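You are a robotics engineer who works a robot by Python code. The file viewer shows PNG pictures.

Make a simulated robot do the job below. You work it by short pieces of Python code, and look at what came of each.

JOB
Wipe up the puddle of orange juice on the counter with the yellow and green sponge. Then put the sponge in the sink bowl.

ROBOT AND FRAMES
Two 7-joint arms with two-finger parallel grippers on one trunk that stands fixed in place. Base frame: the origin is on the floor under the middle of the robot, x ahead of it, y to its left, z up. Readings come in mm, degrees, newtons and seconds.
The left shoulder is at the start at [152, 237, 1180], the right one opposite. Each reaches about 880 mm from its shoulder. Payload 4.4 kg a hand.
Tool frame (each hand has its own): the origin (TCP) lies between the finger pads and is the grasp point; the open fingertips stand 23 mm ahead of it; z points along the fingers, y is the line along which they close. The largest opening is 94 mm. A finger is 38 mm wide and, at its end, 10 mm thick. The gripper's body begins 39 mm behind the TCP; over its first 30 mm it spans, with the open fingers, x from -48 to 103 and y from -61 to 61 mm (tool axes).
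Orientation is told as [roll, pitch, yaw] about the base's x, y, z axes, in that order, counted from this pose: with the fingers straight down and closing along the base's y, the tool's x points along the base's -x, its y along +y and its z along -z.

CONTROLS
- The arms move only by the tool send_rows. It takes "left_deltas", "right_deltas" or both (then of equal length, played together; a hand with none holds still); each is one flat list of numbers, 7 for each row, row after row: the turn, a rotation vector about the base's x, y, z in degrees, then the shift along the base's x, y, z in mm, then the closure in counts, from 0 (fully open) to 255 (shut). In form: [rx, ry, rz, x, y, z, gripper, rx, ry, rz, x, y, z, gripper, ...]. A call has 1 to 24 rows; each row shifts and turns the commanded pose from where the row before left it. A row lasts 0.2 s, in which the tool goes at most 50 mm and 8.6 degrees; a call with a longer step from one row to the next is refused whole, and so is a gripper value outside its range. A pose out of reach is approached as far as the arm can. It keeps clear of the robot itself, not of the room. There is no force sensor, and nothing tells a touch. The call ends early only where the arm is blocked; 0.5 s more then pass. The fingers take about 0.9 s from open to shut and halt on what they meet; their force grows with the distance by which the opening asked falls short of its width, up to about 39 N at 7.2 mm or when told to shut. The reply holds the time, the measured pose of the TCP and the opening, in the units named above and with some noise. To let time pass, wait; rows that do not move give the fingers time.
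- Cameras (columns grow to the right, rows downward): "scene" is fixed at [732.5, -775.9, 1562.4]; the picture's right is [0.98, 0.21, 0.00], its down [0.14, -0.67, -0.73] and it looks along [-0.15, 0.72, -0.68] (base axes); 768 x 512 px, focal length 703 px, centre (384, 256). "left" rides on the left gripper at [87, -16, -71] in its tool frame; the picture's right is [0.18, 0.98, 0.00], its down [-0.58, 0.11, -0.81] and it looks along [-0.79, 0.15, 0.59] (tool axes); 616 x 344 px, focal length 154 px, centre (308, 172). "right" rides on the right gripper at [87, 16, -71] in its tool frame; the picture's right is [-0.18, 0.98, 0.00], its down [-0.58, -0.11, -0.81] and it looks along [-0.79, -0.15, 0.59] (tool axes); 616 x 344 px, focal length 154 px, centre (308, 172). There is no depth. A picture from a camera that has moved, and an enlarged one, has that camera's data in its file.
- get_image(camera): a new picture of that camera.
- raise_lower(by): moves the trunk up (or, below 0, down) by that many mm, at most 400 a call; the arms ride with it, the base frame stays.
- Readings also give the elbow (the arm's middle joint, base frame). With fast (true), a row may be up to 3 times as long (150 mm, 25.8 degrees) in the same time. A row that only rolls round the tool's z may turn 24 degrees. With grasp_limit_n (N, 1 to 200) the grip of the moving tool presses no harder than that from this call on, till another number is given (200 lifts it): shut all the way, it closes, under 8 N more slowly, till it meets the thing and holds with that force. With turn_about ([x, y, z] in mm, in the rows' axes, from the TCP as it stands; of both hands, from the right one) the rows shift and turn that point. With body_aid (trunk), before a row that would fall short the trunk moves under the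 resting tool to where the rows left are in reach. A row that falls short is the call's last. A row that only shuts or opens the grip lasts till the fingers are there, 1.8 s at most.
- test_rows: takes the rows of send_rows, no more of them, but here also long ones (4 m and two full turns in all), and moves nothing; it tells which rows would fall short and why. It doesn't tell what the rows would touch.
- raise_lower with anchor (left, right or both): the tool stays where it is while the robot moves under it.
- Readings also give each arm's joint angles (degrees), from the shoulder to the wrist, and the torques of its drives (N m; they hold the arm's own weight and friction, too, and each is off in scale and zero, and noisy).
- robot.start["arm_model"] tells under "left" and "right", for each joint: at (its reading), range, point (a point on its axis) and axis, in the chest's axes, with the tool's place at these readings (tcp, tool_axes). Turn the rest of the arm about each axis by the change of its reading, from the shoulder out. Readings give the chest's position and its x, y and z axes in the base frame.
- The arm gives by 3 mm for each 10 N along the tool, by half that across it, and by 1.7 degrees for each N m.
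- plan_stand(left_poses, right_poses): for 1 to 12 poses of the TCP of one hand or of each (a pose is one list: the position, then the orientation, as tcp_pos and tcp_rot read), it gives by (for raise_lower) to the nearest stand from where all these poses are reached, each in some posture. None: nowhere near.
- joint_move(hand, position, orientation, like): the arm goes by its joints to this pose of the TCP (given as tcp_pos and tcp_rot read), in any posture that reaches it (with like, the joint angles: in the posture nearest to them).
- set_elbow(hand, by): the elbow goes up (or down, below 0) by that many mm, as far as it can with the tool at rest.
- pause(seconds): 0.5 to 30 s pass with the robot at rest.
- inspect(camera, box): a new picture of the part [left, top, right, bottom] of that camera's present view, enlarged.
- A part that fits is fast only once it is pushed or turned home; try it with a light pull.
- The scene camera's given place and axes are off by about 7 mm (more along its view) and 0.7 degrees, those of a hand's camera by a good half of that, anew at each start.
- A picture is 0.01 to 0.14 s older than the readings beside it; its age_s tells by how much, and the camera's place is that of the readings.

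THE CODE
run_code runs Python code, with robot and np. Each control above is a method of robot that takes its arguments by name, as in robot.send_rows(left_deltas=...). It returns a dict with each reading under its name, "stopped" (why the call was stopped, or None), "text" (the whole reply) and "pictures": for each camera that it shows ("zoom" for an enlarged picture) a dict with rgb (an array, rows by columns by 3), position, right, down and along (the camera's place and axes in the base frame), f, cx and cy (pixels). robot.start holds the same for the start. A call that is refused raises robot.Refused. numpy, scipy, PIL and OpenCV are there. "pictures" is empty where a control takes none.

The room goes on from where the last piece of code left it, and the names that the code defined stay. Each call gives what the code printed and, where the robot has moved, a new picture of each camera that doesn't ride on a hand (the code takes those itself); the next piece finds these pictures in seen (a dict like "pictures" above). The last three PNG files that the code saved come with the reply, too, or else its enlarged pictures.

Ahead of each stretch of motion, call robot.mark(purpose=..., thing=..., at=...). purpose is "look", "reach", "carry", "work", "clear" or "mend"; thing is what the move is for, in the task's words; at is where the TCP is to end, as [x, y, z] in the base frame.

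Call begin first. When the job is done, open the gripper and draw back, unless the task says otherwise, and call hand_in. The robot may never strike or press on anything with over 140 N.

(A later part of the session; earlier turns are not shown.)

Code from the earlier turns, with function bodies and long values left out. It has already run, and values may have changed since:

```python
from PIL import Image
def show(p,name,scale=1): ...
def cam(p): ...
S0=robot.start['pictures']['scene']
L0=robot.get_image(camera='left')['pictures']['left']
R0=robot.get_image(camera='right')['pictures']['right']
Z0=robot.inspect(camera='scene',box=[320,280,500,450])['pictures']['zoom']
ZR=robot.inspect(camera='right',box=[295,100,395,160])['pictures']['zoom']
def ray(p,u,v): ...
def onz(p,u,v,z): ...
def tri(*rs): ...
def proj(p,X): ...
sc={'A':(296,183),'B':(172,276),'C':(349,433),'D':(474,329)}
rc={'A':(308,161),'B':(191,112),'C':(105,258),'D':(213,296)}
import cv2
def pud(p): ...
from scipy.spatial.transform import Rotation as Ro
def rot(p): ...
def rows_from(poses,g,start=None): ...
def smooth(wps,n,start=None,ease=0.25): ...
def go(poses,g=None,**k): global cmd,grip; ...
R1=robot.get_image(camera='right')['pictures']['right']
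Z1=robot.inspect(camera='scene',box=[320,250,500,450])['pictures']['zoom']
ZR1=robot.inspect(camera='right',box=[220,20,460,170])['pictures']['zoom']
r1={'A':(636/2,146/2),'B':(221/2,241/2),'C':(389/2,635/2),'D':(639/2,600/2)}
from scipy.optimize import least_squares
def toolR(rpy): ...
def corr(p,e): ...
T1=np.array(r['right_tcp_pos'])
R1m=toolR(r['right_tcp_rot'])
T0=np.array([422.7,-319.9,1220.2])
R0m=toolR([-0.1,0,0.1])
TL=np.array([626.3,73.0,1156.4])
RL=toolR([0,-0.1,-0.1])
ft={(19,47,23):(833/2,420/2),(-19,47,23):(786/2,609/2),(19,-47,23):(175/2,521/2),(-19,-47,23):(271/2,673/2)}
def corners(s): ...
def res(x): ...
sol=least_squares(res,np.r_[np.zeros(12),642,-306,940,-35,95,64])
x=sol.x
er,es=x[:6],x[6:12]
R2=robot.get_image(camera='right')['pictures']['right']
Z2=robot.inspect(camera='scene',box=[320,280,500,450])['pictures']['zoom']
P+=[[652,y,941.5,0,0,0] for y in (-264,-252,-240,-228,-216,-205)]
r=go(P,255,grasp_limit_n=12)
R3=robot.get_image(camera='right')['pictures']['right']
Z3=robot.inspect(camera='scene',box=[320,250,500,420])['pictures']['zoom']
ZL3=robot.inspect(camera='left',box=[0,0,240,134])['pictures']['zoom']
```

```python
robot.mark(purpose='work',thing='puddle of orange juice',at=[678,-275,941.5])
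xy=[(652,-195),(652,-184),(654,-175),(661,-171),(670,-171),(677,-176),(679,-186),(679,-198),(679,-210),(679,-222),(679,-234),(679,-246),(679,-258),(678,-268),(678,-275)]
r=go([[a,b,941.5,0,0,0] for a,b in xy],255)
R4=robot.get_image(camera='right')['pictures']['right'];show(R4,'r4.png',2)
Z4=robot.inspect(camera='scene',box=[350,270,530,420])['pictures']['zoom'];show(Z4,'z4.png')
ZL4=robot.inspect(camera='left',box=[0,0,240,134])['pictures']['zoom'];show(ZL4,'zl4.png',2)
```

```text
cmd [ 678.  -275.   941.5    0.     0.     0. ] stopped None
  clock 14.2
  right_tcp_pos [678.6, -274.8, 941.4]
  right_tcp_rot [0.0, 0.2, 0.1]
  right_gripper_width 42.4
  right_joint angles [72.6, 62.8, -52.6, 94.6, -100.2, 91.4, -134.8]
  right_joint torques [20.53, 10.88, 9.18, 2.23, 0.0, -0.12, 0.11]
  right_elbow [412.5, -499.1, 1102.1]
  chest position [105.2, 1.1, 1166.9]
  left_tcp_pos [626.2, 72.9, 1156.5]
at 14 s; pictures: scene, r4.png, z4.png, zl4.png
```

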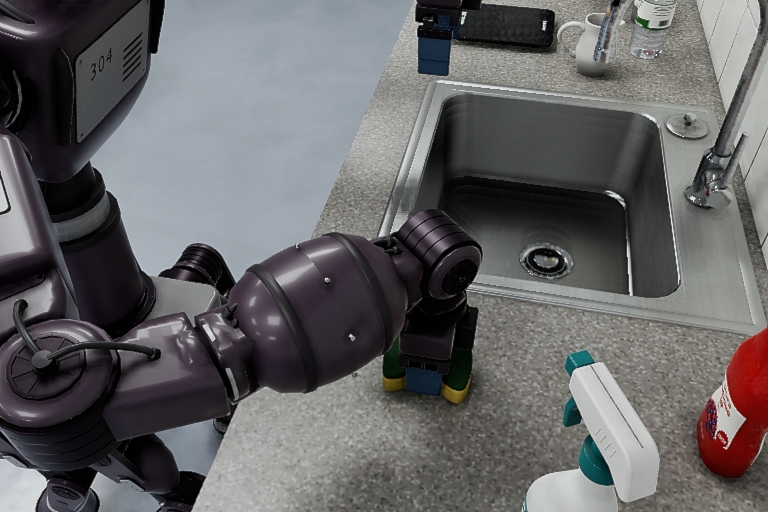

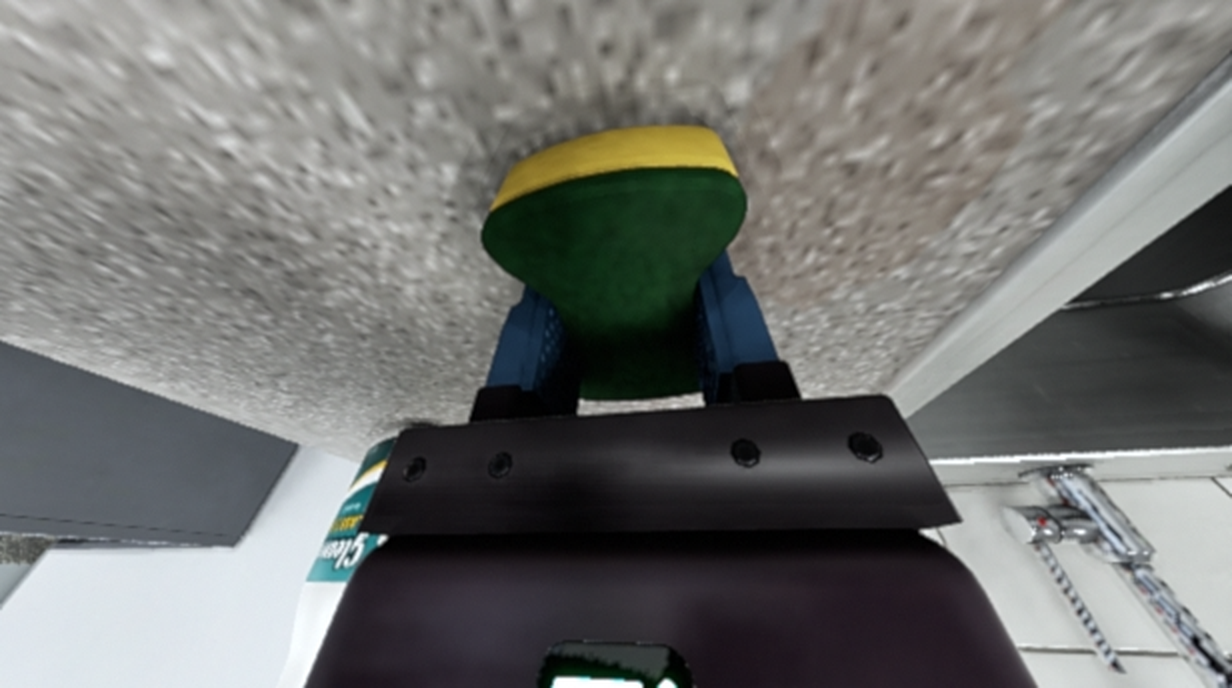

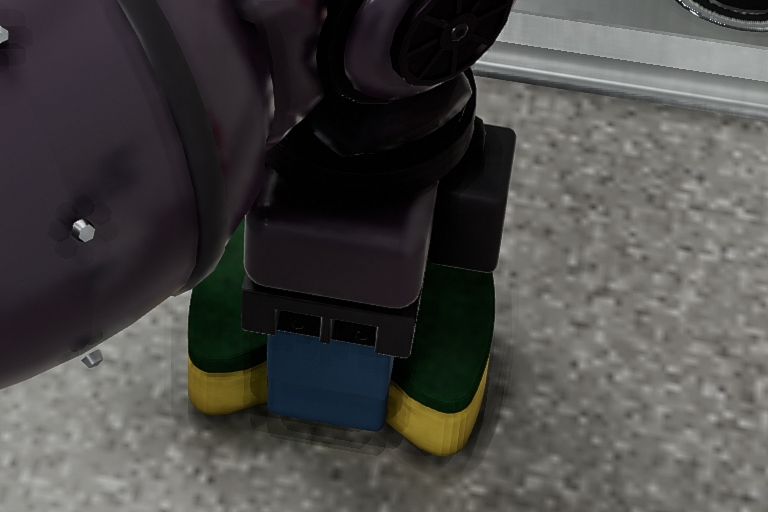

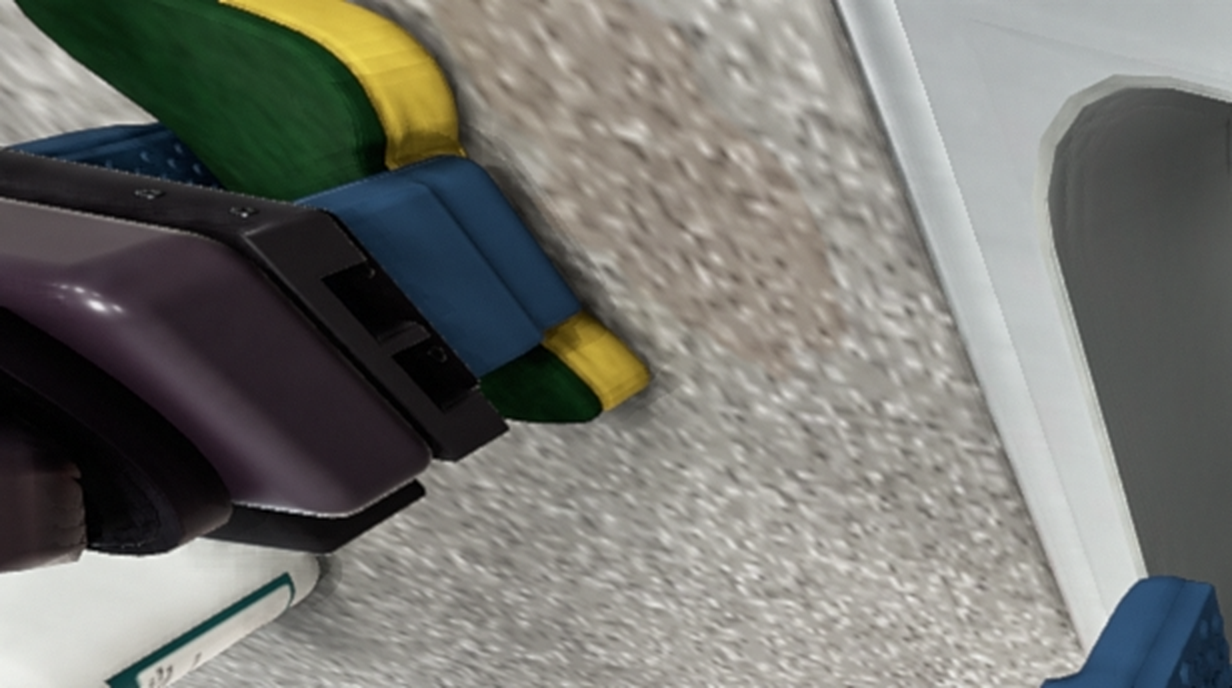

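```python
def ortho(p,x0=560,x1=780,y0=-330,y1=-110,z=911.5,s=3):
    xs=np.arange(x0,x1,1/s);ys=np.arange(y1,y0,-1/s)
    X,Y=np.meshgrid(xs,ys);D=np.stack([X,Y,np.full_like(X,z)],-1)-p['position']
    zz=D@p['along'];u=p['cx']+p['f']*(D@p['right'])/zz-0.5;v=p['cy']+p['f']*(D@p['down'])/zz-0.5
    return cv2.remap(np.asarray(p['rgb']).astype(np.uint8),u.astype(np.float32),v.astype(np.float32),cv2.INTER_LINEAR)
def tint(im,sg=5):
    f=cv2.GaussianBlur(im.astype(np.float32),(0,0),sg)
    t=(f[...,0]-f[...,2])/(f.sum(-1)/3+1)
    return cv2.applyColorMap(np.clip(t*800+30,0,255).astype(np.uint8),cv2.COLORMAP_VIRIDIS)[...,::-1]
def sheet(ps,name):
    ims=[ortho(p) for p in ps]
    A=np.vstack([np.hstack(ims),np.hstack([tint(i) for i in ims])]).copy()
    for k in range(len(ps)):
        for x in range(600,780,50): cv2.putText(A,str(x),(k*660+(x-560)*3,680),0,0.6,(255,255,255),1);cv2.line(A,(k*660+(x-560)*3,660),(k*660+(x-560)*3,690),(255,255,255))
        for y in range(-300,-110,50): cv2.putText(A,str(y),(k*660,660+(-110-y)*3),0,0.6,(255,255,255),1);cv2.line(A,(k*660,660+(-110-y)*3),(k*660+30,660+(-110-y)*3),(255,255,255))
    Image.fromarray(A).save(name)
R4b=robot.get_image(camera='right')['pictures']['right'];L4b=robot.get_image(camera='left')['pictures']['left']
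sheet([corr(R4b,er),L4b,L0],'m4.png')
```

```text
at 14 s; pictures: m4.png
```

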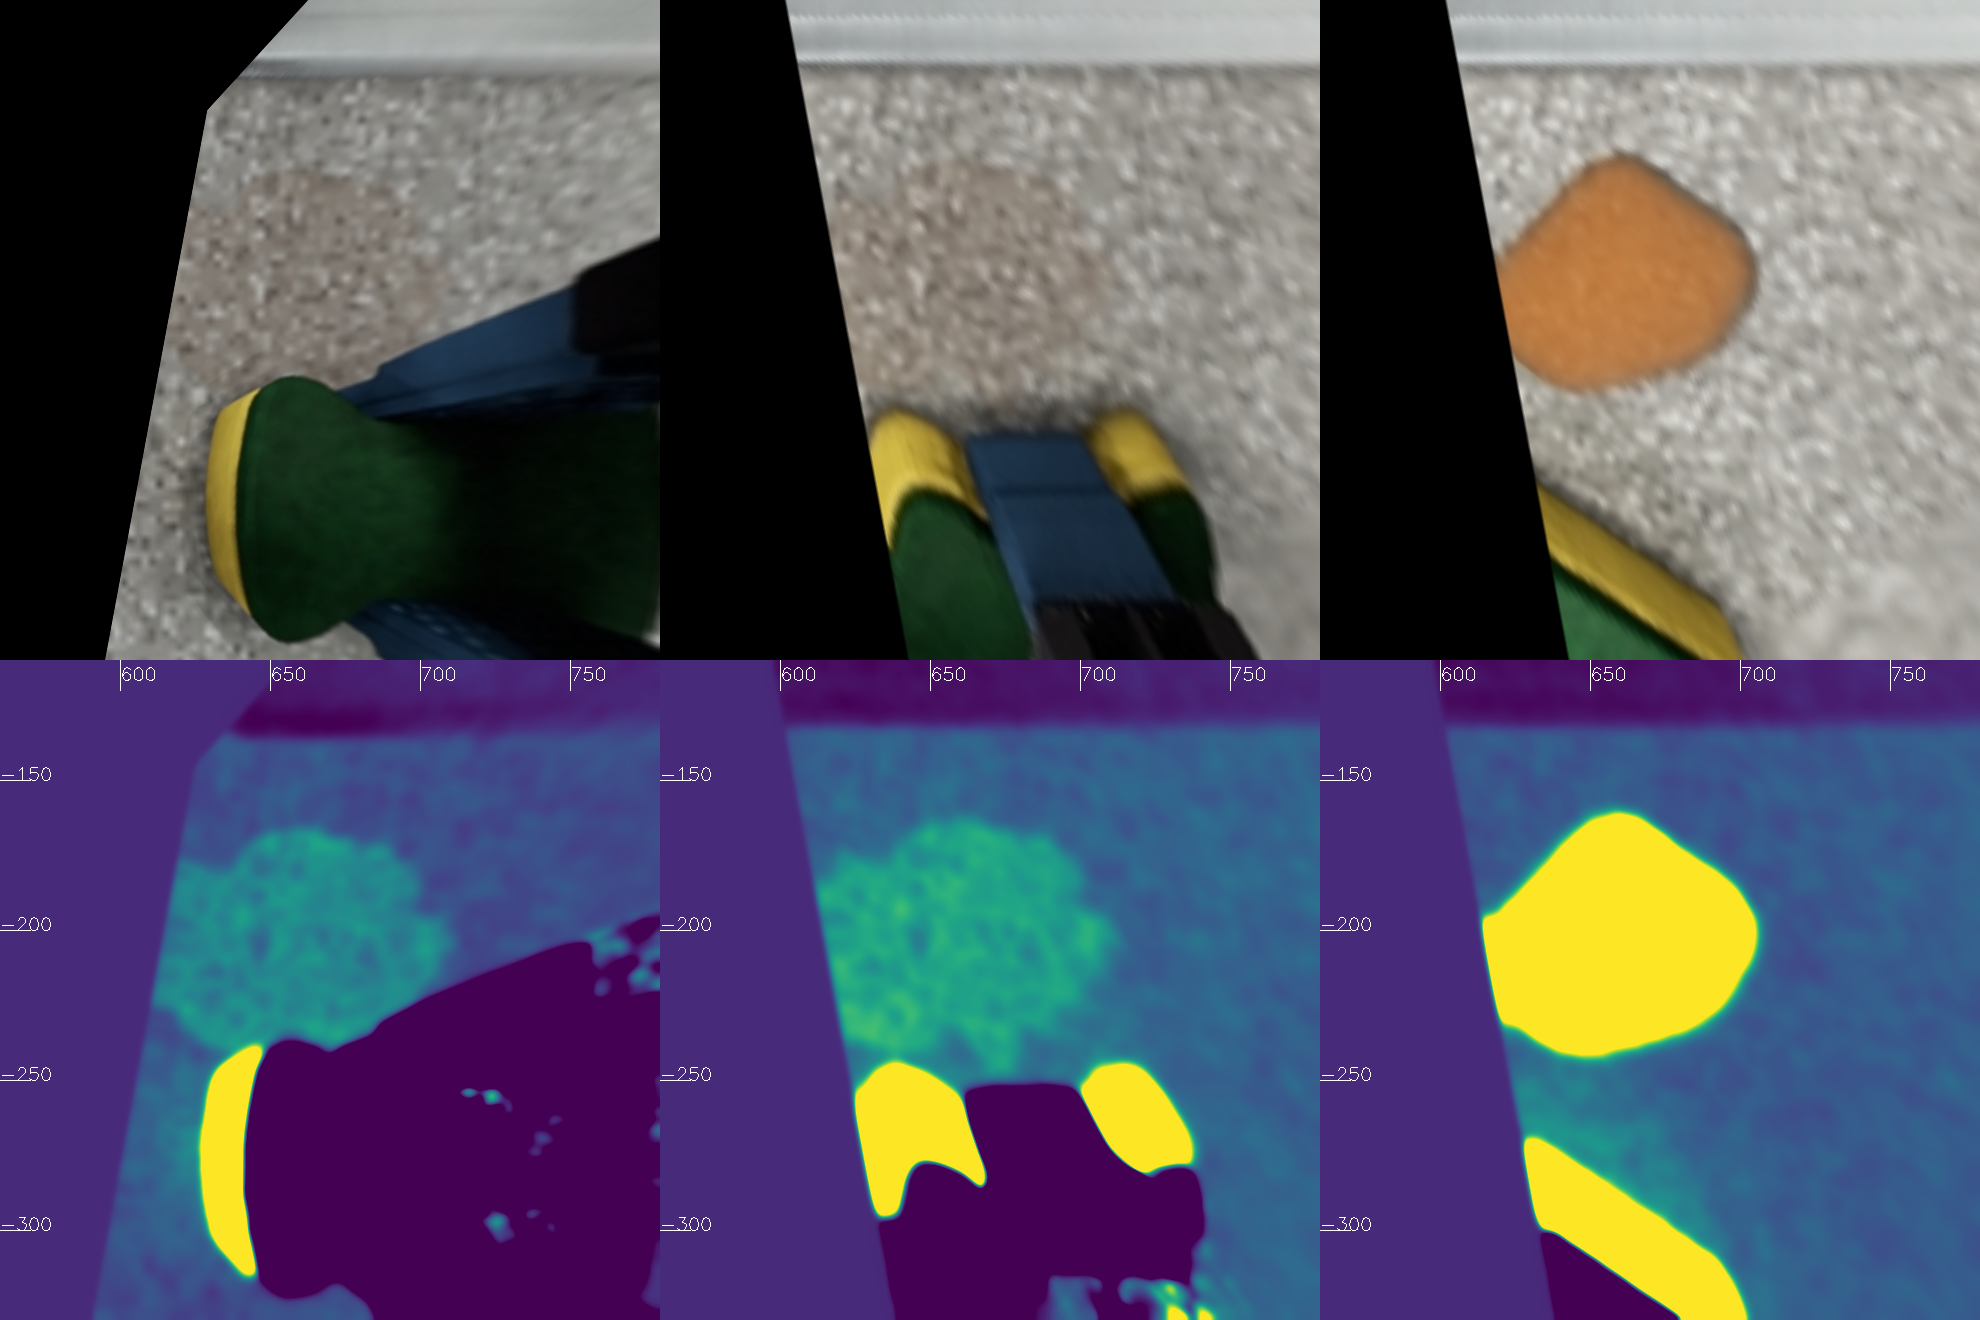

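```python
robot.mark(purpose='work',thing='puddle of orange juice',at=[640,-170,939.3])
xyz=[(670,-277,941),(658,-276,940),(647,-270,939.3),(641,-259,939.3),(640,-246,939.3),(640,-233,939.3),(640,-220,939.3),(640,-207,939.3),(640,-194,939.3),(640,-181,939.3),(640,-171,939.3)]
r=go([[a,b,c,0,0,0] for a,b,c in xyz],255)
R5=robot.get_image(camera='right')['pictures']['right'];show(R5,'r5.png',2)
Z5=robot.inspect(camera='scene',box=[340,260,520,400])['pictures']['zoom'];show(Z5,'z5.png')
L5=robot.get_image(camera='left')['pictures']['left']
sheet([corr(R5,er),L5,corr(Z5,es)],'m5.png')
```

```text
cmd [ 640.  -171.   939.3    0.     0.     0. ] stopped None
  clock 16.7
  right_tcp_pos [638.4, -171.8, 940.0]
  right_tcp_rot [-0.3, 0.2, 0.1]
  right_gripper_width 42.2
  right_joint angles [75.4, 54.8, -55.2, 102.6, -102.8, 94.5, -119.4]
  right_joint torques [20.19, 7.45, 7.96, 3.5, 0.26, -0.54, 0.12]
  right_elbow [446.7, -457.2, 1084.2]
  chest position [105.2, 1.2, 1166.9]
  left_tcp_pos [626.3, 73.1, 1156.2]
at 17 s; pictures: scene, r5.png, z5.png, m5.png
```

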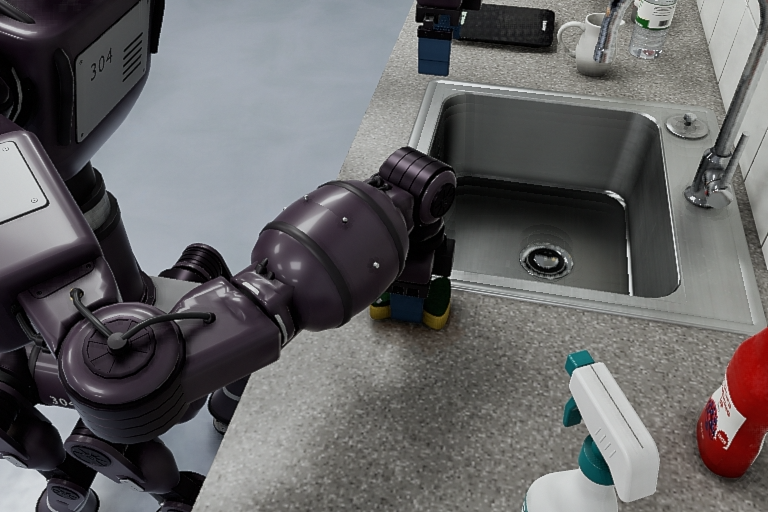

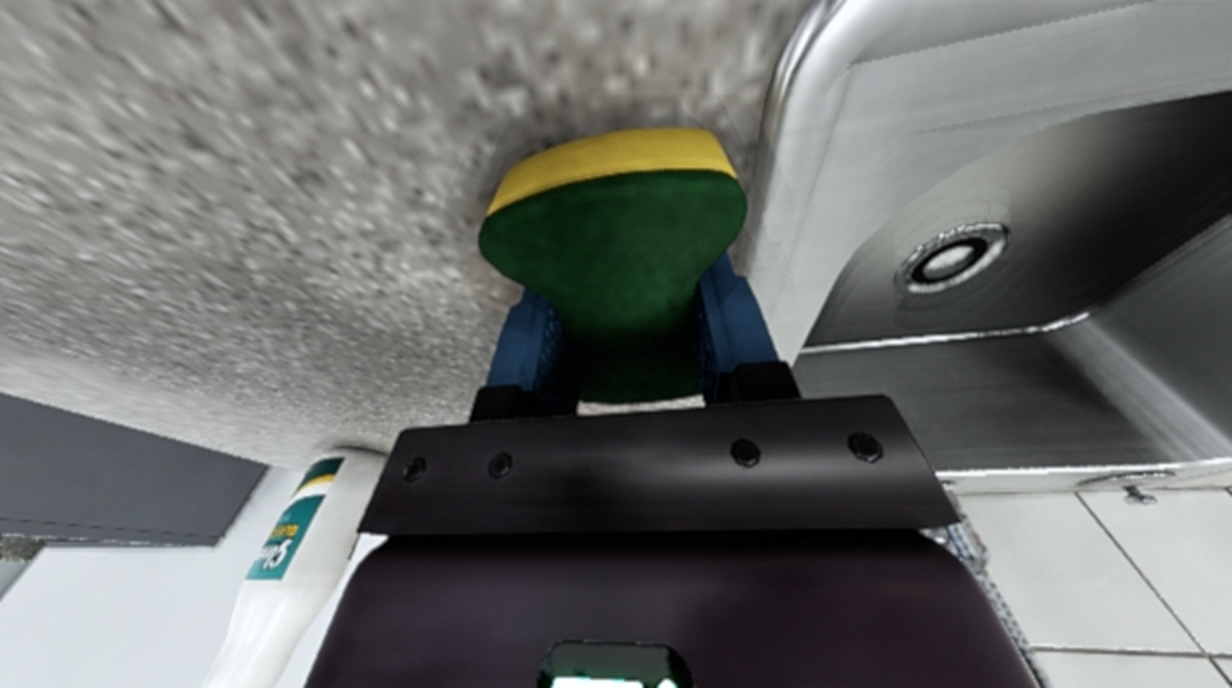

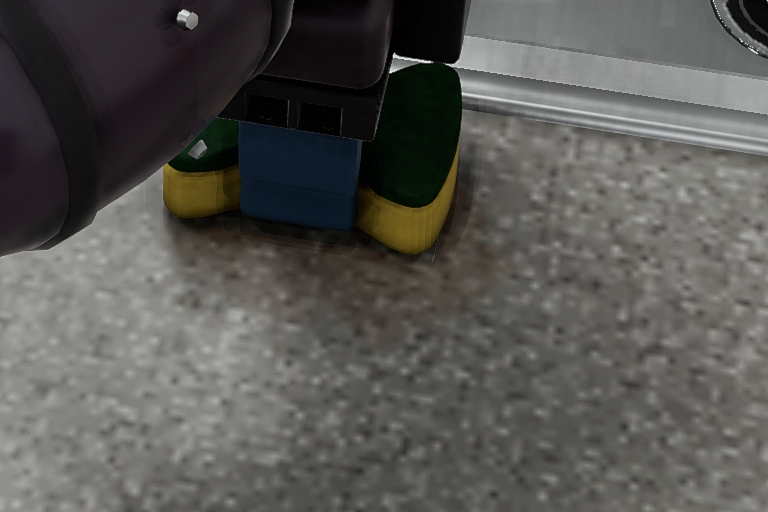

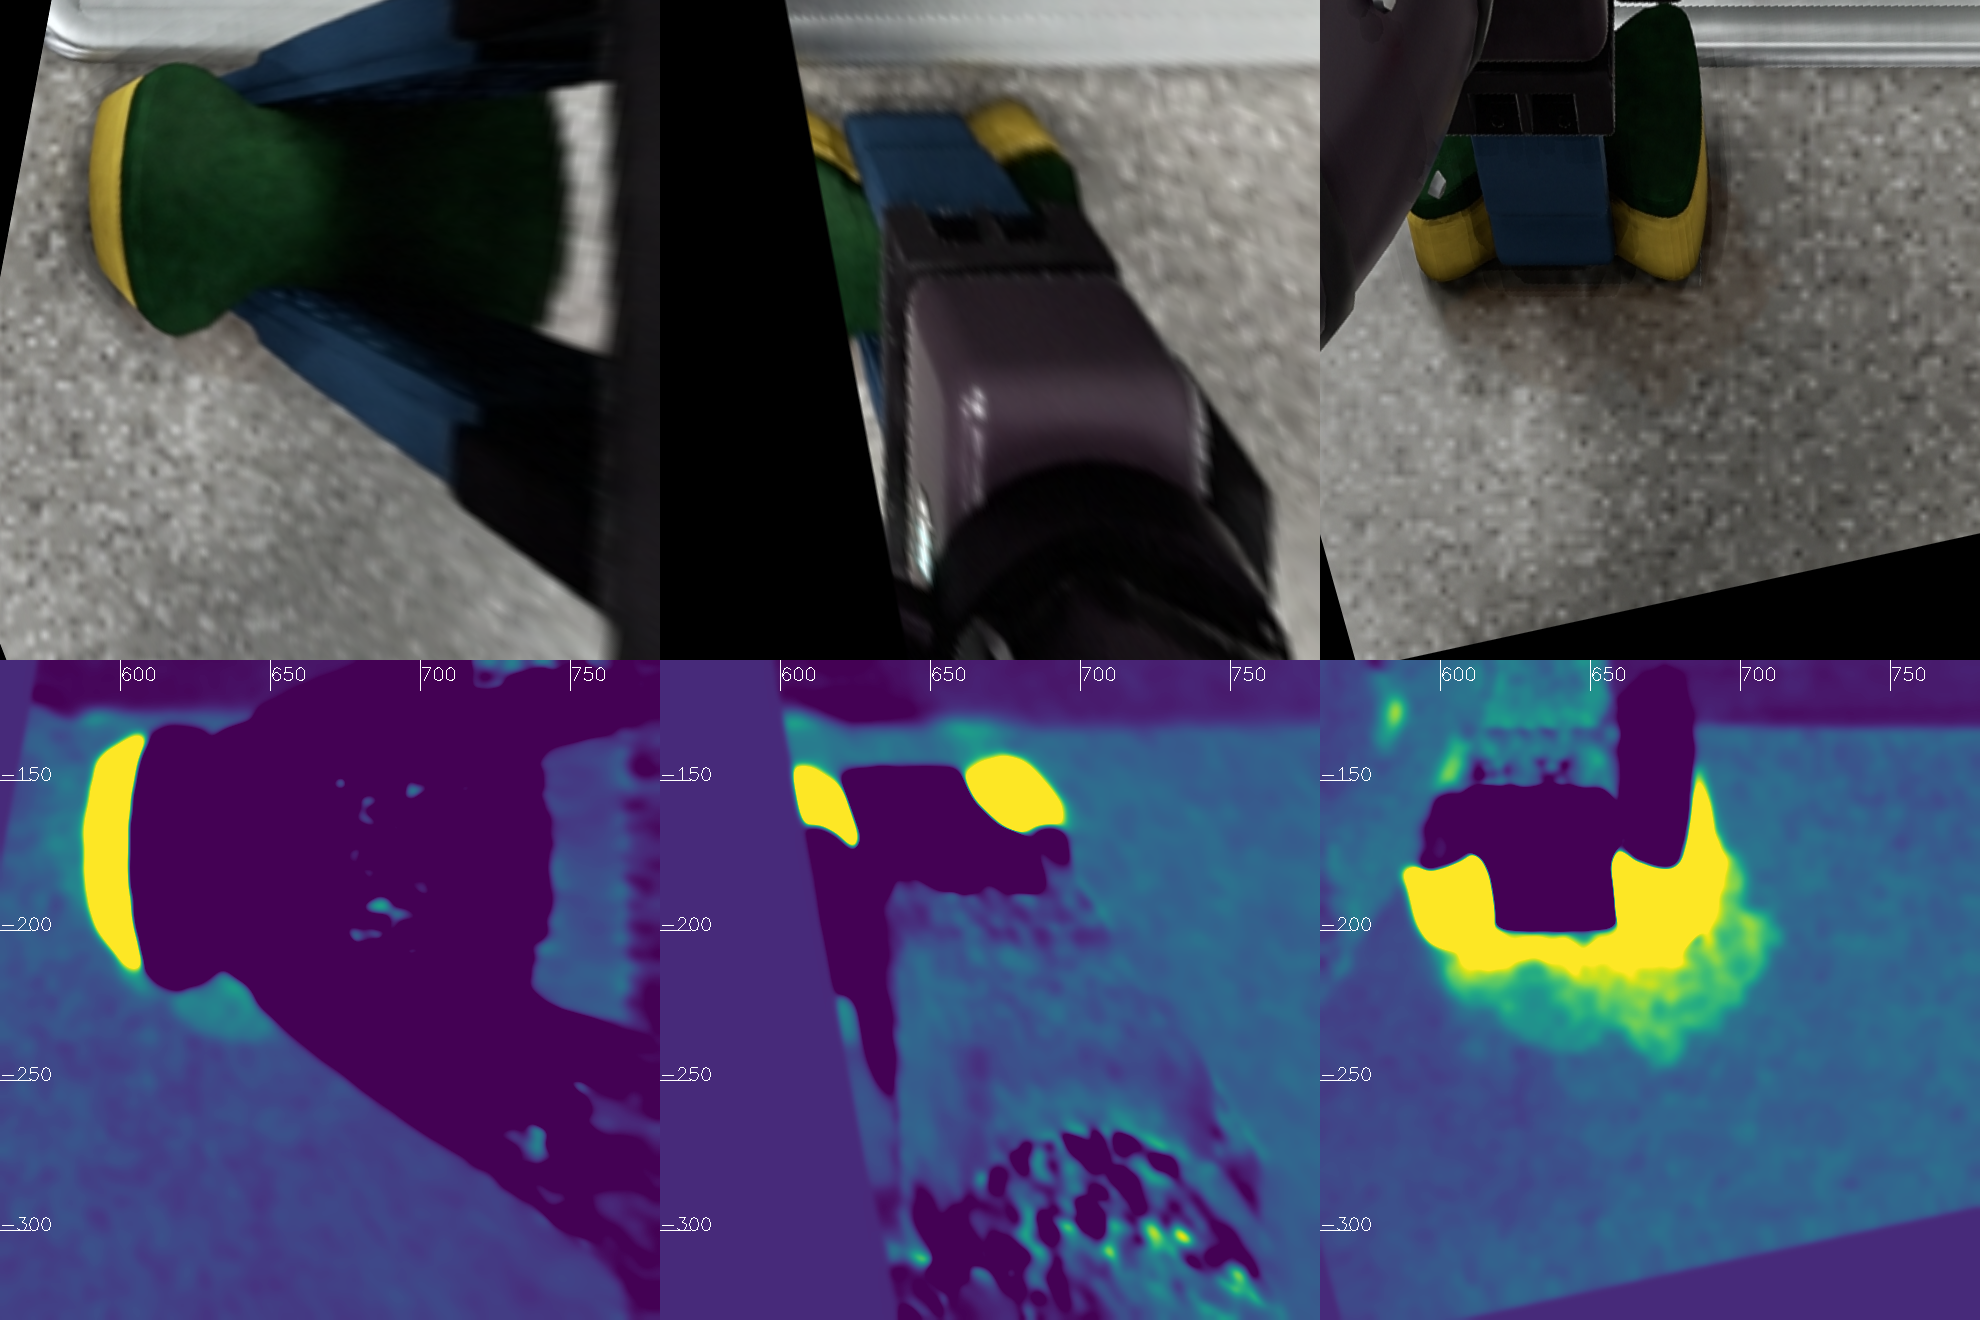

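```python
def reg(p,x0,x1,y0,y1):
    im=ortho(p,x0,x1,y0,y1).astype(float).reshape(-1,3).mean(0)
    return np.round(im,1),round((im[0]-im[2])/im.mean(),3),round((im[0]-im[1])/im.mean(),3)
for n,p in (('R4',R4),('R4b',R4b),('R5',R5)):
    p=corr(p,er);print(n,'film',reg(p,626,640,-232,-224))
print('R4 mid',reg(corr(R4b,er),640,680,-215,-185),'once',reg(corr(R4b,er),620,630,-215,-195))
print('R4 clean',reg(corr(R4b,er),700,740,-175,-150));print('R5 clean',reg(corr(R5,er),610,650,-280,-255))
print('L4',reg(L4b,640,680,-215,-185),reg(L4b,720,750,-215,-185))
p=corr(Z5,es)
for b in ((626,640,-234,-224),(660,678,-234,-222),(695,707,-212,-198),(626,640,-264,-250),(660,678,-270,-255),(720,740,-212,-198)): print(b,reg(p,*b))
Z5b=robot.inspect(camera='scene',box=[360,290,488,375])['pictures']['zoom']
im=np.clip(np.asarray(Z5b['rgb']).astype(float)*1.6,0,255);Image.fromarray(im.astype(np.uint8)).resize((1536,1024),Image.LANCZOS).save('z5b.png')
```

```text
R4 film (array([139.4, 133. , 125. ]), np.float64(0.109), np.float64(0.049))
R4b film (array([130.7, 124.6, 117.1]), np.float64(0.11), np.float64(0.049))
R5 film (array([125.8, 120.5, 114.1]), np.float64(0.097), np.float64(0.044))
R4 mid (array([128.1, 122.1, 114.6]), np.float64(0.111), np.float64(0.049)) once (array([131.9, 126. , 118.7]), np.float64(0.105), np.float64(0.047))
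R4 clean (array([137.7, 137. , 132.5]), np.float64(0.038), np.float64(0.006))
R5 clean (array([144.3, 144.1, 140.1]), np.float64(0.029), np.float64(0.002))
L4 (array([140.8, 131.7, 121.5]), np.float64(0.147), np.float64(0.069)) (array([150.5, 147.6, 141.4]), np.float64(0.062), np.float64(0.02))
(626, 640, -234, -224) (array([103.3,  97.9,  91. ]), np.float64(0.126), np.float64(0.055))
(660, 678, -234, -222) (array([72.3, 66.3, 59.1]), np.float64(0.201), np.float64(0.092))
(695, 707, -212, -198) (array([79.9, 73.1, 65.5]), np.float64(0.198), np.float64(0.094))
(626, 640, -264, -250) (array([140.3, 139.4, 135.4]), np.float64(0.035), np.float64(0.006))
(660, 678, -270, -255) (array([92.5, 91.3, 86.9]), np.float64(0.061), np.float64(0.012))
(720, 740, -212, -198) (array([95.9, 93.9, 89.6]), np.float64(0.067), np.float64(0.021))
at 17 s; pictures: z5b.png
```

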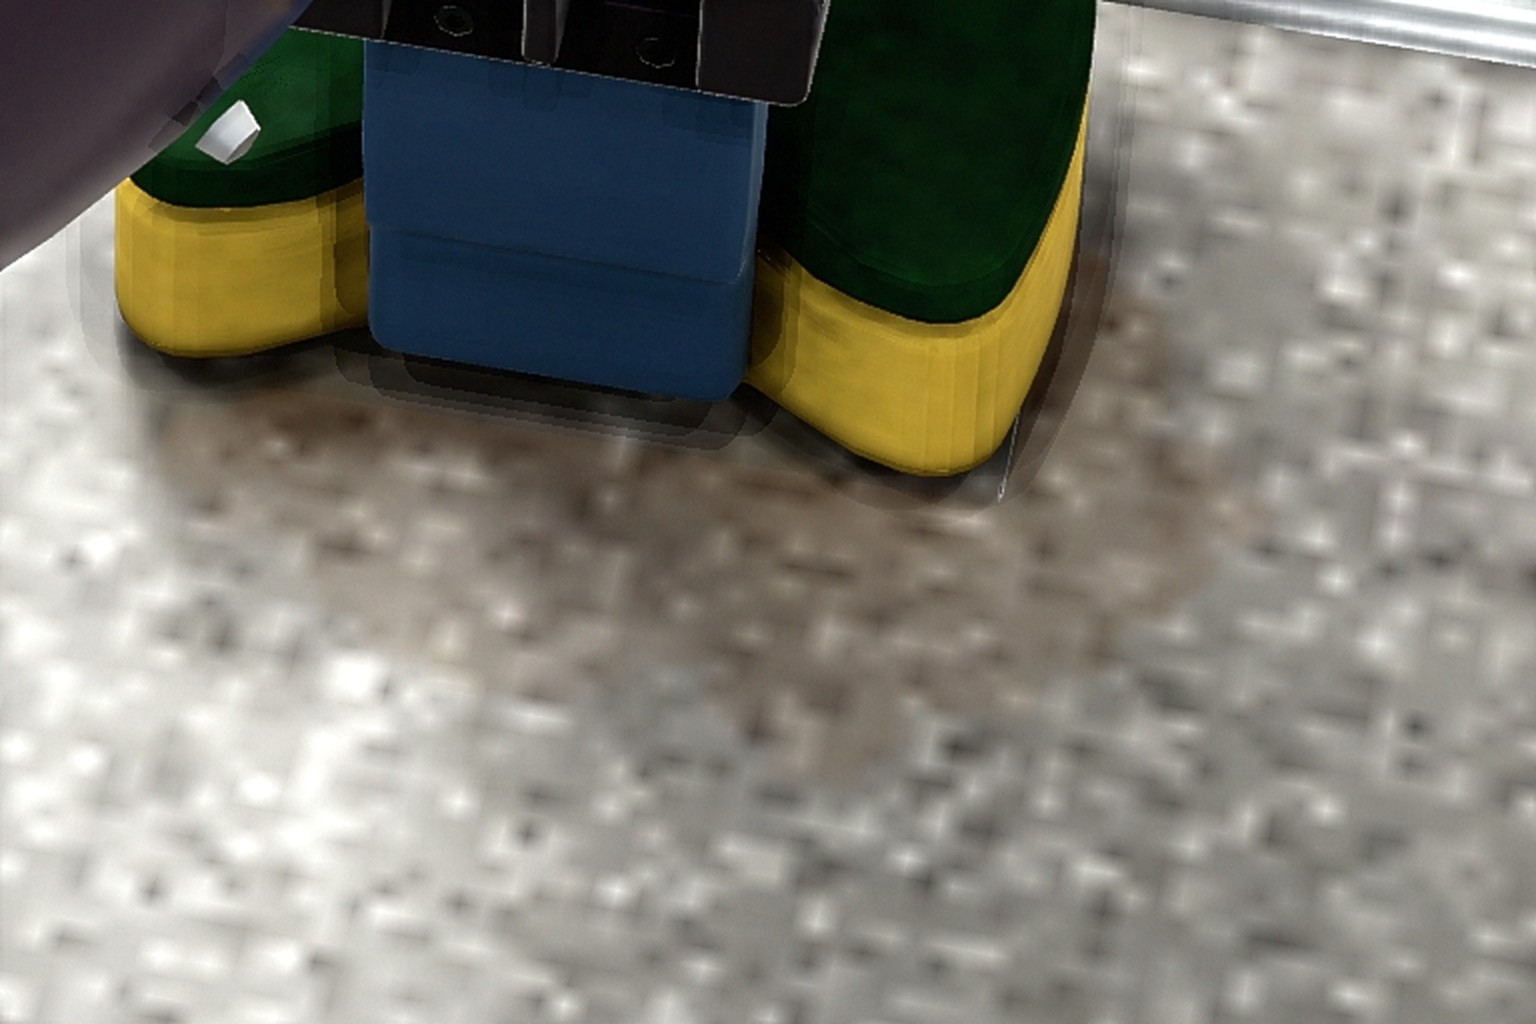

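```python
def meas():
    p=corr(robot.inspect(camera='scene',box=[360,290,488,375])['pictures']['zoom'],es)
    print([reg(p,*b)[1:] for b in ((626,640,-234,-224),(660,678,-234,-222),(695,707,-212,-198),(626,640,-264,-250),(660,678,-270,-255),(720,740,-212,-198))])
    return p
meas()
rr=robot.pause(seconds=10);print(rr['clock'],rr['right_gripper_width'],rr['right_tcp_pos'])
p=meas()
im=np.clip(np.asarray(p['rgb']).astype(float)*1.6,0,255);Image.fromarray(im.astype(np.uint8)).resize((1536,1024),Image.LANCZOS).save('z5c.png')
```

```text
[(np.float64(0.127), np.float64(0.056)), (np.float64(0.198), np.float64(0.091)), (np.float64(0.197), np.float64(0.092)), (np.float64(0.036), np.float64(0.006)), (np.float64(0.061), np.float64(0.013)), (np.float64(0.067), np.float64(0.021))]
26.7 42.2 [638.3, -171.7, 940.0]
[(np.float64(0.082), np.float64(0.027)), (np.float64(0.123), np.float64(0.042)), (np.float64(0.113), np.float64(0.039)), (np.float64(0.036), np.float64(0.006)), (np.float64(0.061), np.float64(0.013)), (np.float64(0.066), np.float64(0.021))]
at 27 s; pictures: scene, z5c.png
```

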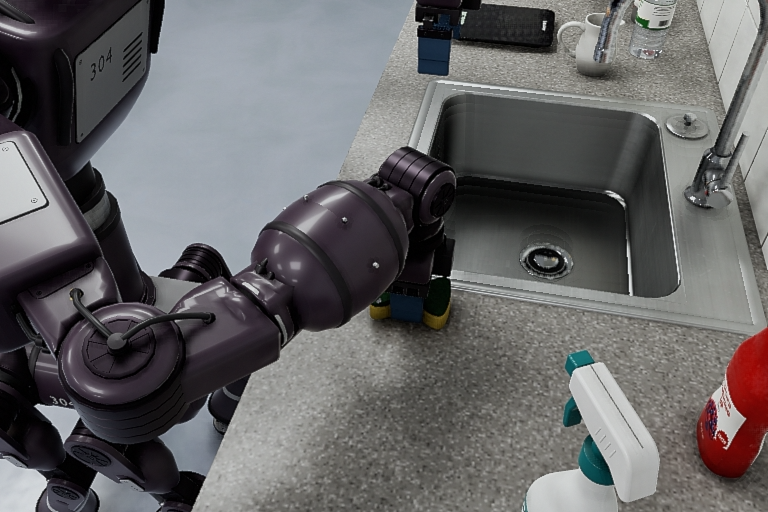

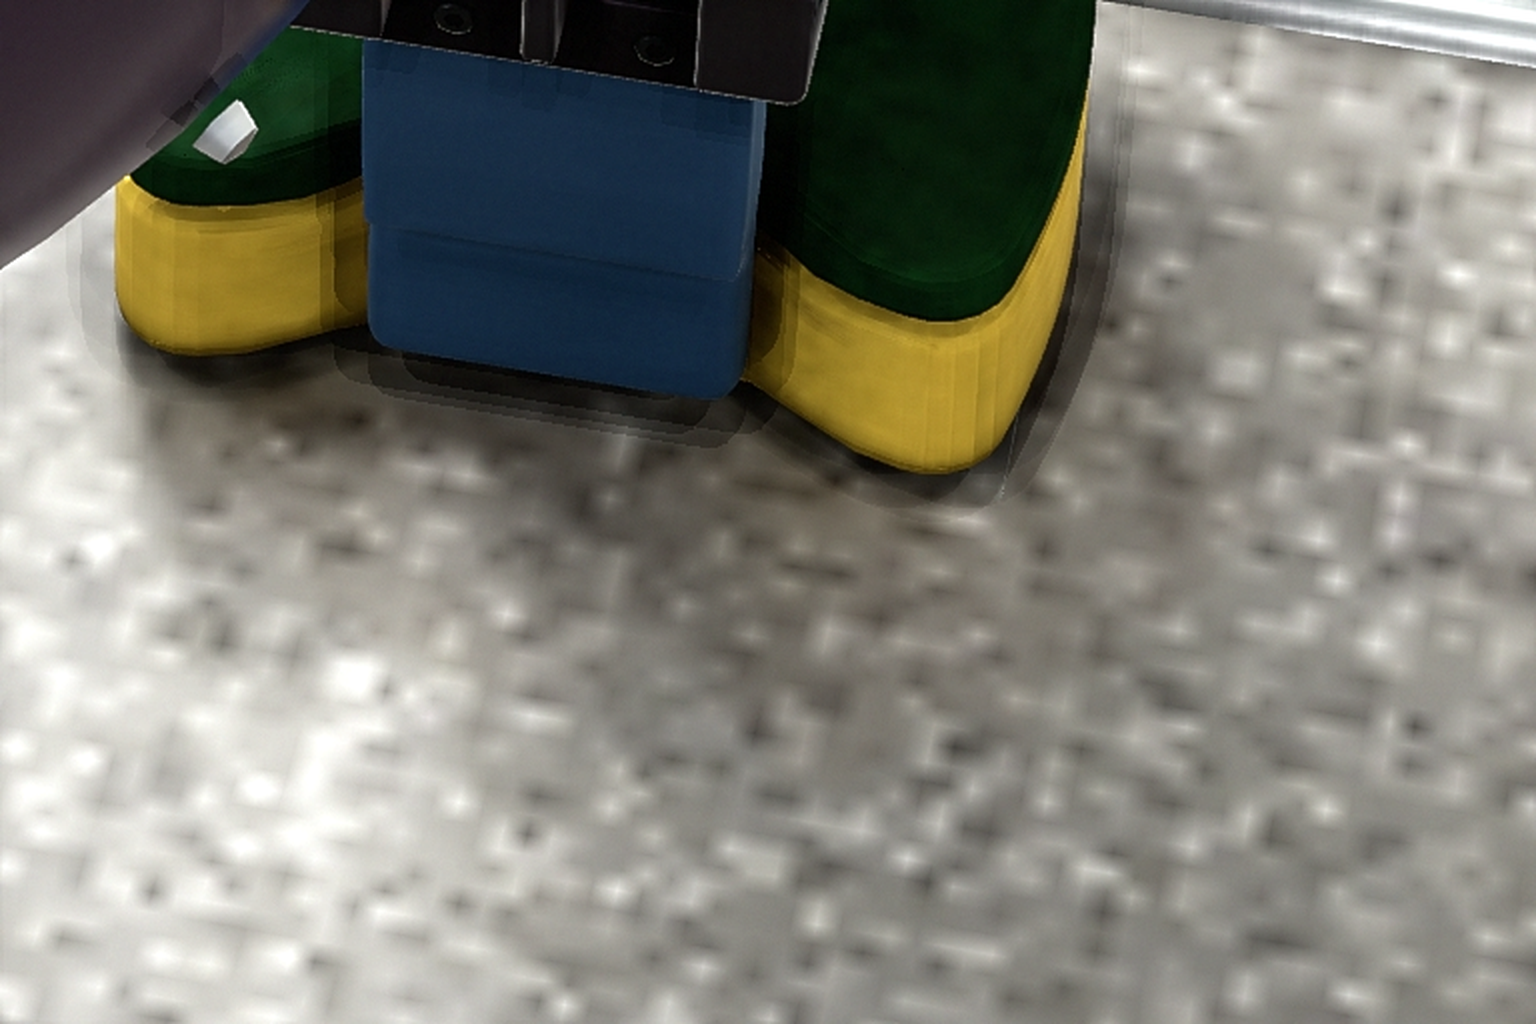

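```python
print('drain',tri(ray(corr(S0,es),546,260),ray(corr(R4,er),996/2,241/2),ray(corr(R5,er),950/2,259/2),ray(corr(R3,er),996/2,241/2)) if False else tri(ray(corr(S0,es),546,260),ray(corr(R5,er),950/2,259/2),ray(corr(R3,er),996/2,241/2),ray(corr(R0,er),438,122.5),ray(L0,315,106.5)))
P=smooth([[642,-168,962,0,0,-2],[690,-100,975,0,0,-25],[742,-15,962,0,0,-50]],11)
t=robot.test_rows(right_deltas=rows_from(list(P)+[[742,10,880,0,0,-65],[740,35,780,0,0,-70]],255));print(t)
print(np.round(P,1))
```

```text
drain (array([819.8, 137.4, 743.7]), [2.4, 0.6, 0.5, 3.2, 3.4])
{'stopped': None, 'text': 'every row is in reach', 'every row is in reach': '', 'pictures': {}}
[[ 6.401e+02 -1.708e+02  9.458e+02  0.000e+00  0.000e+00 -3.000e-01]
 [ 6.415e+02 -1.688e+02  9.600e+02  0.000e+00  0.000e+00 -1.500e+00]
 [ 6.477e+02 -1.601e+02  9.671e+02  0.000e+00  0.000e+00 -5.300e+00]
 [ 6.625e+02 -1.394e+02  9.720e+02  0.000e+00  0.000e+00 -1.240e+01]
 [ 6.802e+02 -1.145e+02  9.745e+02  0.000e+00  0.000e+00 -2.040e+01]
 [ 6.949e+02 -9.250e+01  9.749e+02  0.000e+00  0.000e+00 -2.740e+01]
 [ 7.083e+02 -7.160e+01  9.737e+02  0.000e+00  0.000e+00 -3.380e+01]
 [ 7.213e+02 -5.050e+01  9.709e+02  0.000e+00  0.000e+00 -4.000e+01]
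 [ 7.326e+02 -3.130e+01  9.668e+02  0.000e+00  0.000e+00 -4.550e+01]
 [ 7.394e+02 -1.960e+01  9.635e+02  0.000e+00  0.000e+00 -4.870e+01]
 [ 7.420e+02 -1.500e+01  9.620e+02  0.000e+00  0.000e+00 -5.000e+01]]
at 27 s; pictures: scene
```

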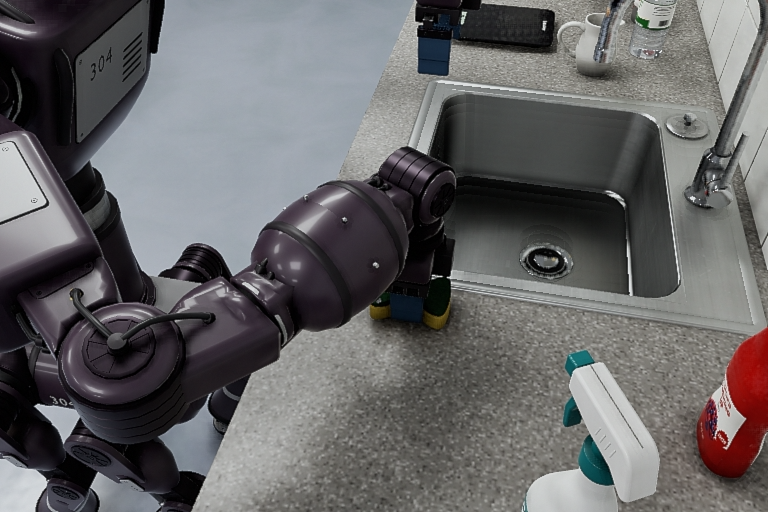

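```python
robot.mark(purpose='carry',thing='yellow and green sponge',at=[740,35,780])
r=go(P,255)
R6=robot.get_image(camera='right')['pictures']['right'];show(R6,'r6.png',2)
Z6=robot.inspect(camera='scene',box=[340,250,520,400])['pictures']['zoom'];show(Z6,'z6.png')
L6=robot.get_image(camera='left')['pictures']['left'];show(L6,'l6.png',2)
```

```text
cmd [742. -15. 962.   0.   0. -50.] stopped None
  clock 29.3
  right_tcp_pos [742.2, -13.4, 962.5]
  right_tcp_rot [0.1, -0.1, -50.2]
  right_gripper_width 42.2
  right_joint angles [89.9, 28.2, -57.3, 67.8, -107.4, 96.3, -75.3]
  right_joint torques [26.41, 7.36, 8.45, 4.14, -0.1, -0.28, 0.08]
  right_elbow [516.0, -277.5, 1096.5]
  chest position [105.3, 1.3, 1166.9]
  left_tcp_pos [626.3, 73.2, 1156.5]
at 29 s; pictures: scene, r6.png, z6.png, l6.png
```

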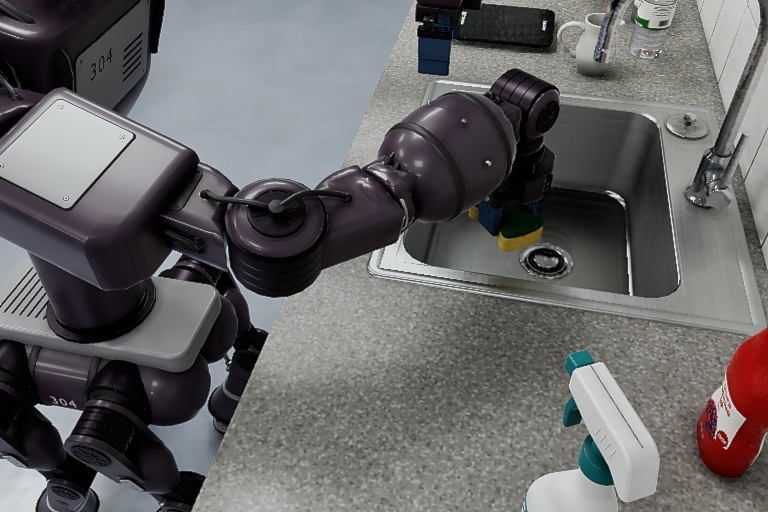

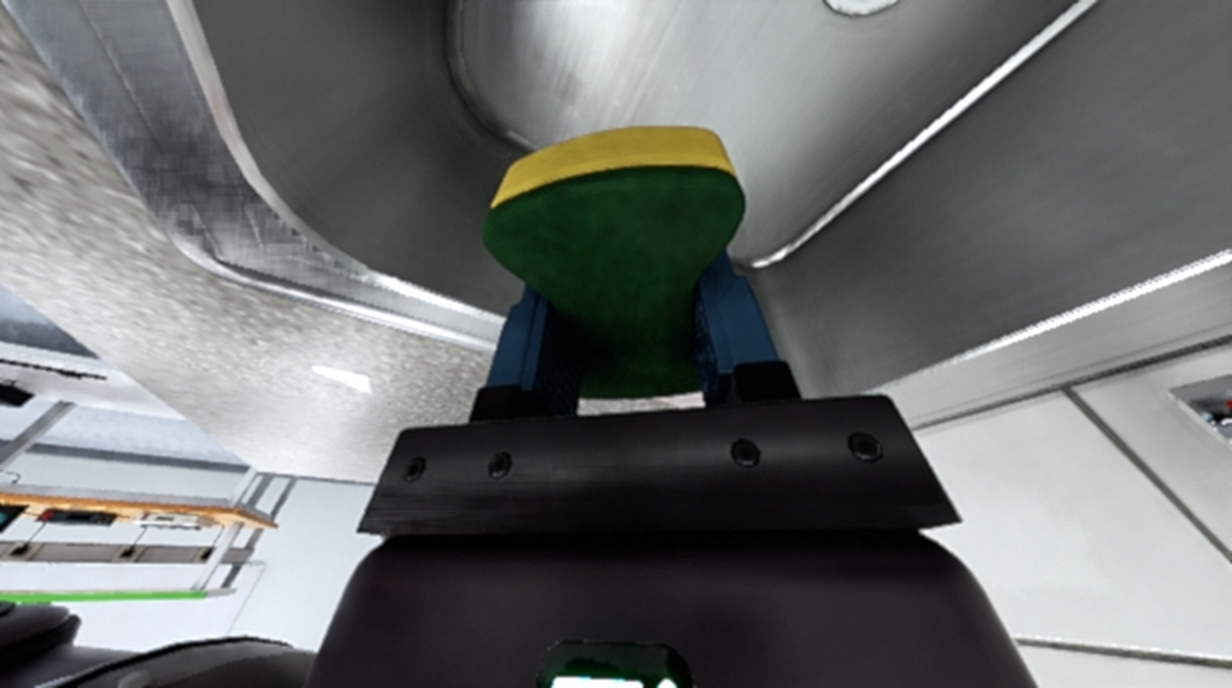

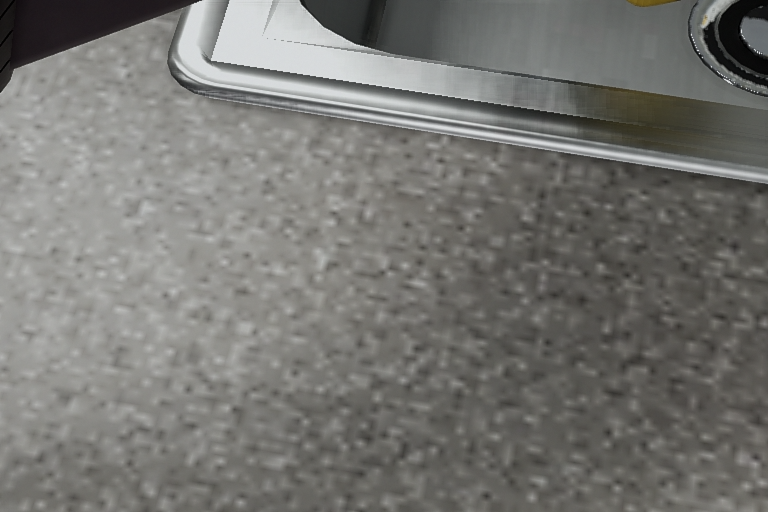

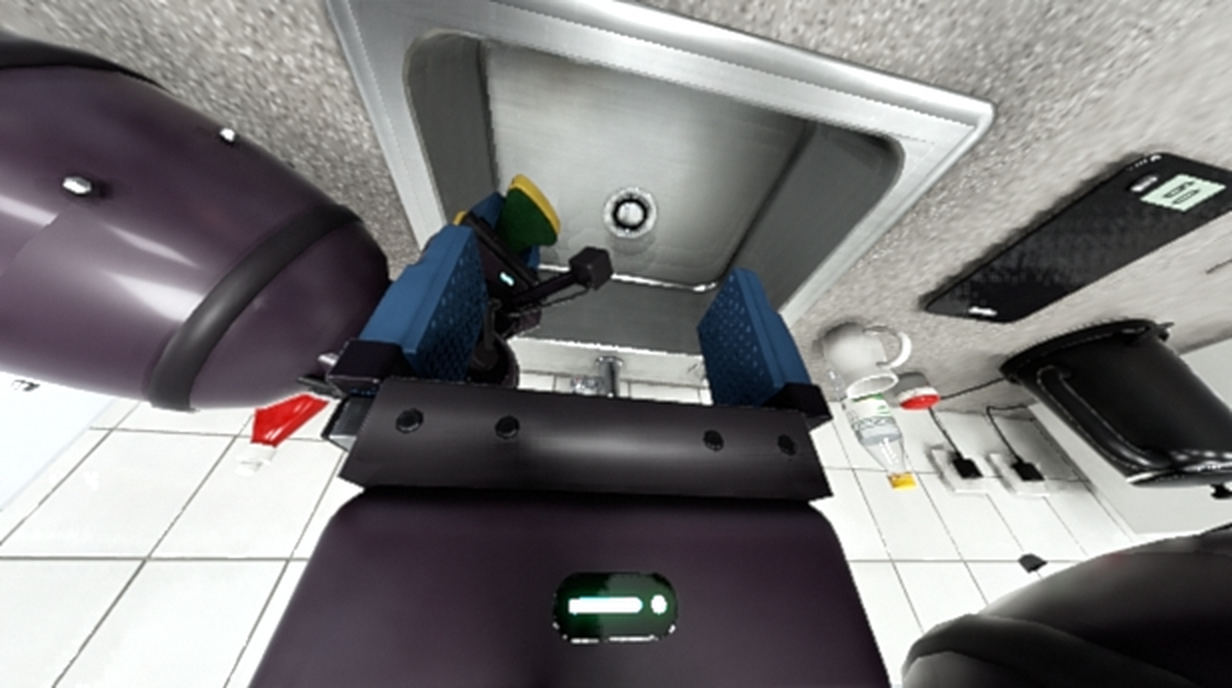

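```python
for uv in ((313,368),(370,388),(345,377)): print(np.round(onz(corr(R6,er),uv[0]/2,uv[1]/2,911.5)))
ZR6=robot.inspect(camera='right',box=[120,150,240,217])['pictures']['zoom'];show(ZR6,'zr6.png',2)
Z6b=robot.inspect(camera='scene',box=[360,280,488,365])['pictures']['zoom']
sheet([corr(Z6,es),corr(Z6b,es)],'m6.png')
# forearm geometry
am=robot.start['arm_model']['right']
def fk(q,rd):
    pts=[np.array(p,float) for p in am['point']]+[np.array(am['tcp'],float)];ax=[np.array(a,float) for a in am['axis']]
    for i in range(7):
        Rr=Ro.from_rotvec(ax[i]*np.radians(q[i]-am['at'][i]))
        for j in range(i+1,8): pts[j]=pts[i]+Rr.apply(pts[j]-pts[i])
        for j in range(i+1,7): ax[j]=Rr.apply(ax[j])
    C=np.array(rd['chest axes']).T
    return [np.array(rd['chest position'])+C@p for p in pts]
print(np.round(fk(r['right_joint angles'],r)))
```

```text
[ 603. -206.  912.]
[ 635. -221.  912.]
[ 621. -210.  912.]
[[ 124. -170. 1161.]
 [ 151. -237. 1175.]
 [ 259. -258. 1149.]
 [ 517. -275. 1095.]
 [ 606. -203. 1097.]
 [ 741.  -13. 1123.]
 [ 741.  -13. 1068.]
 [ 741.  -13.  961.]]
at 29 s; pictures: zr6.png, m6.png
```

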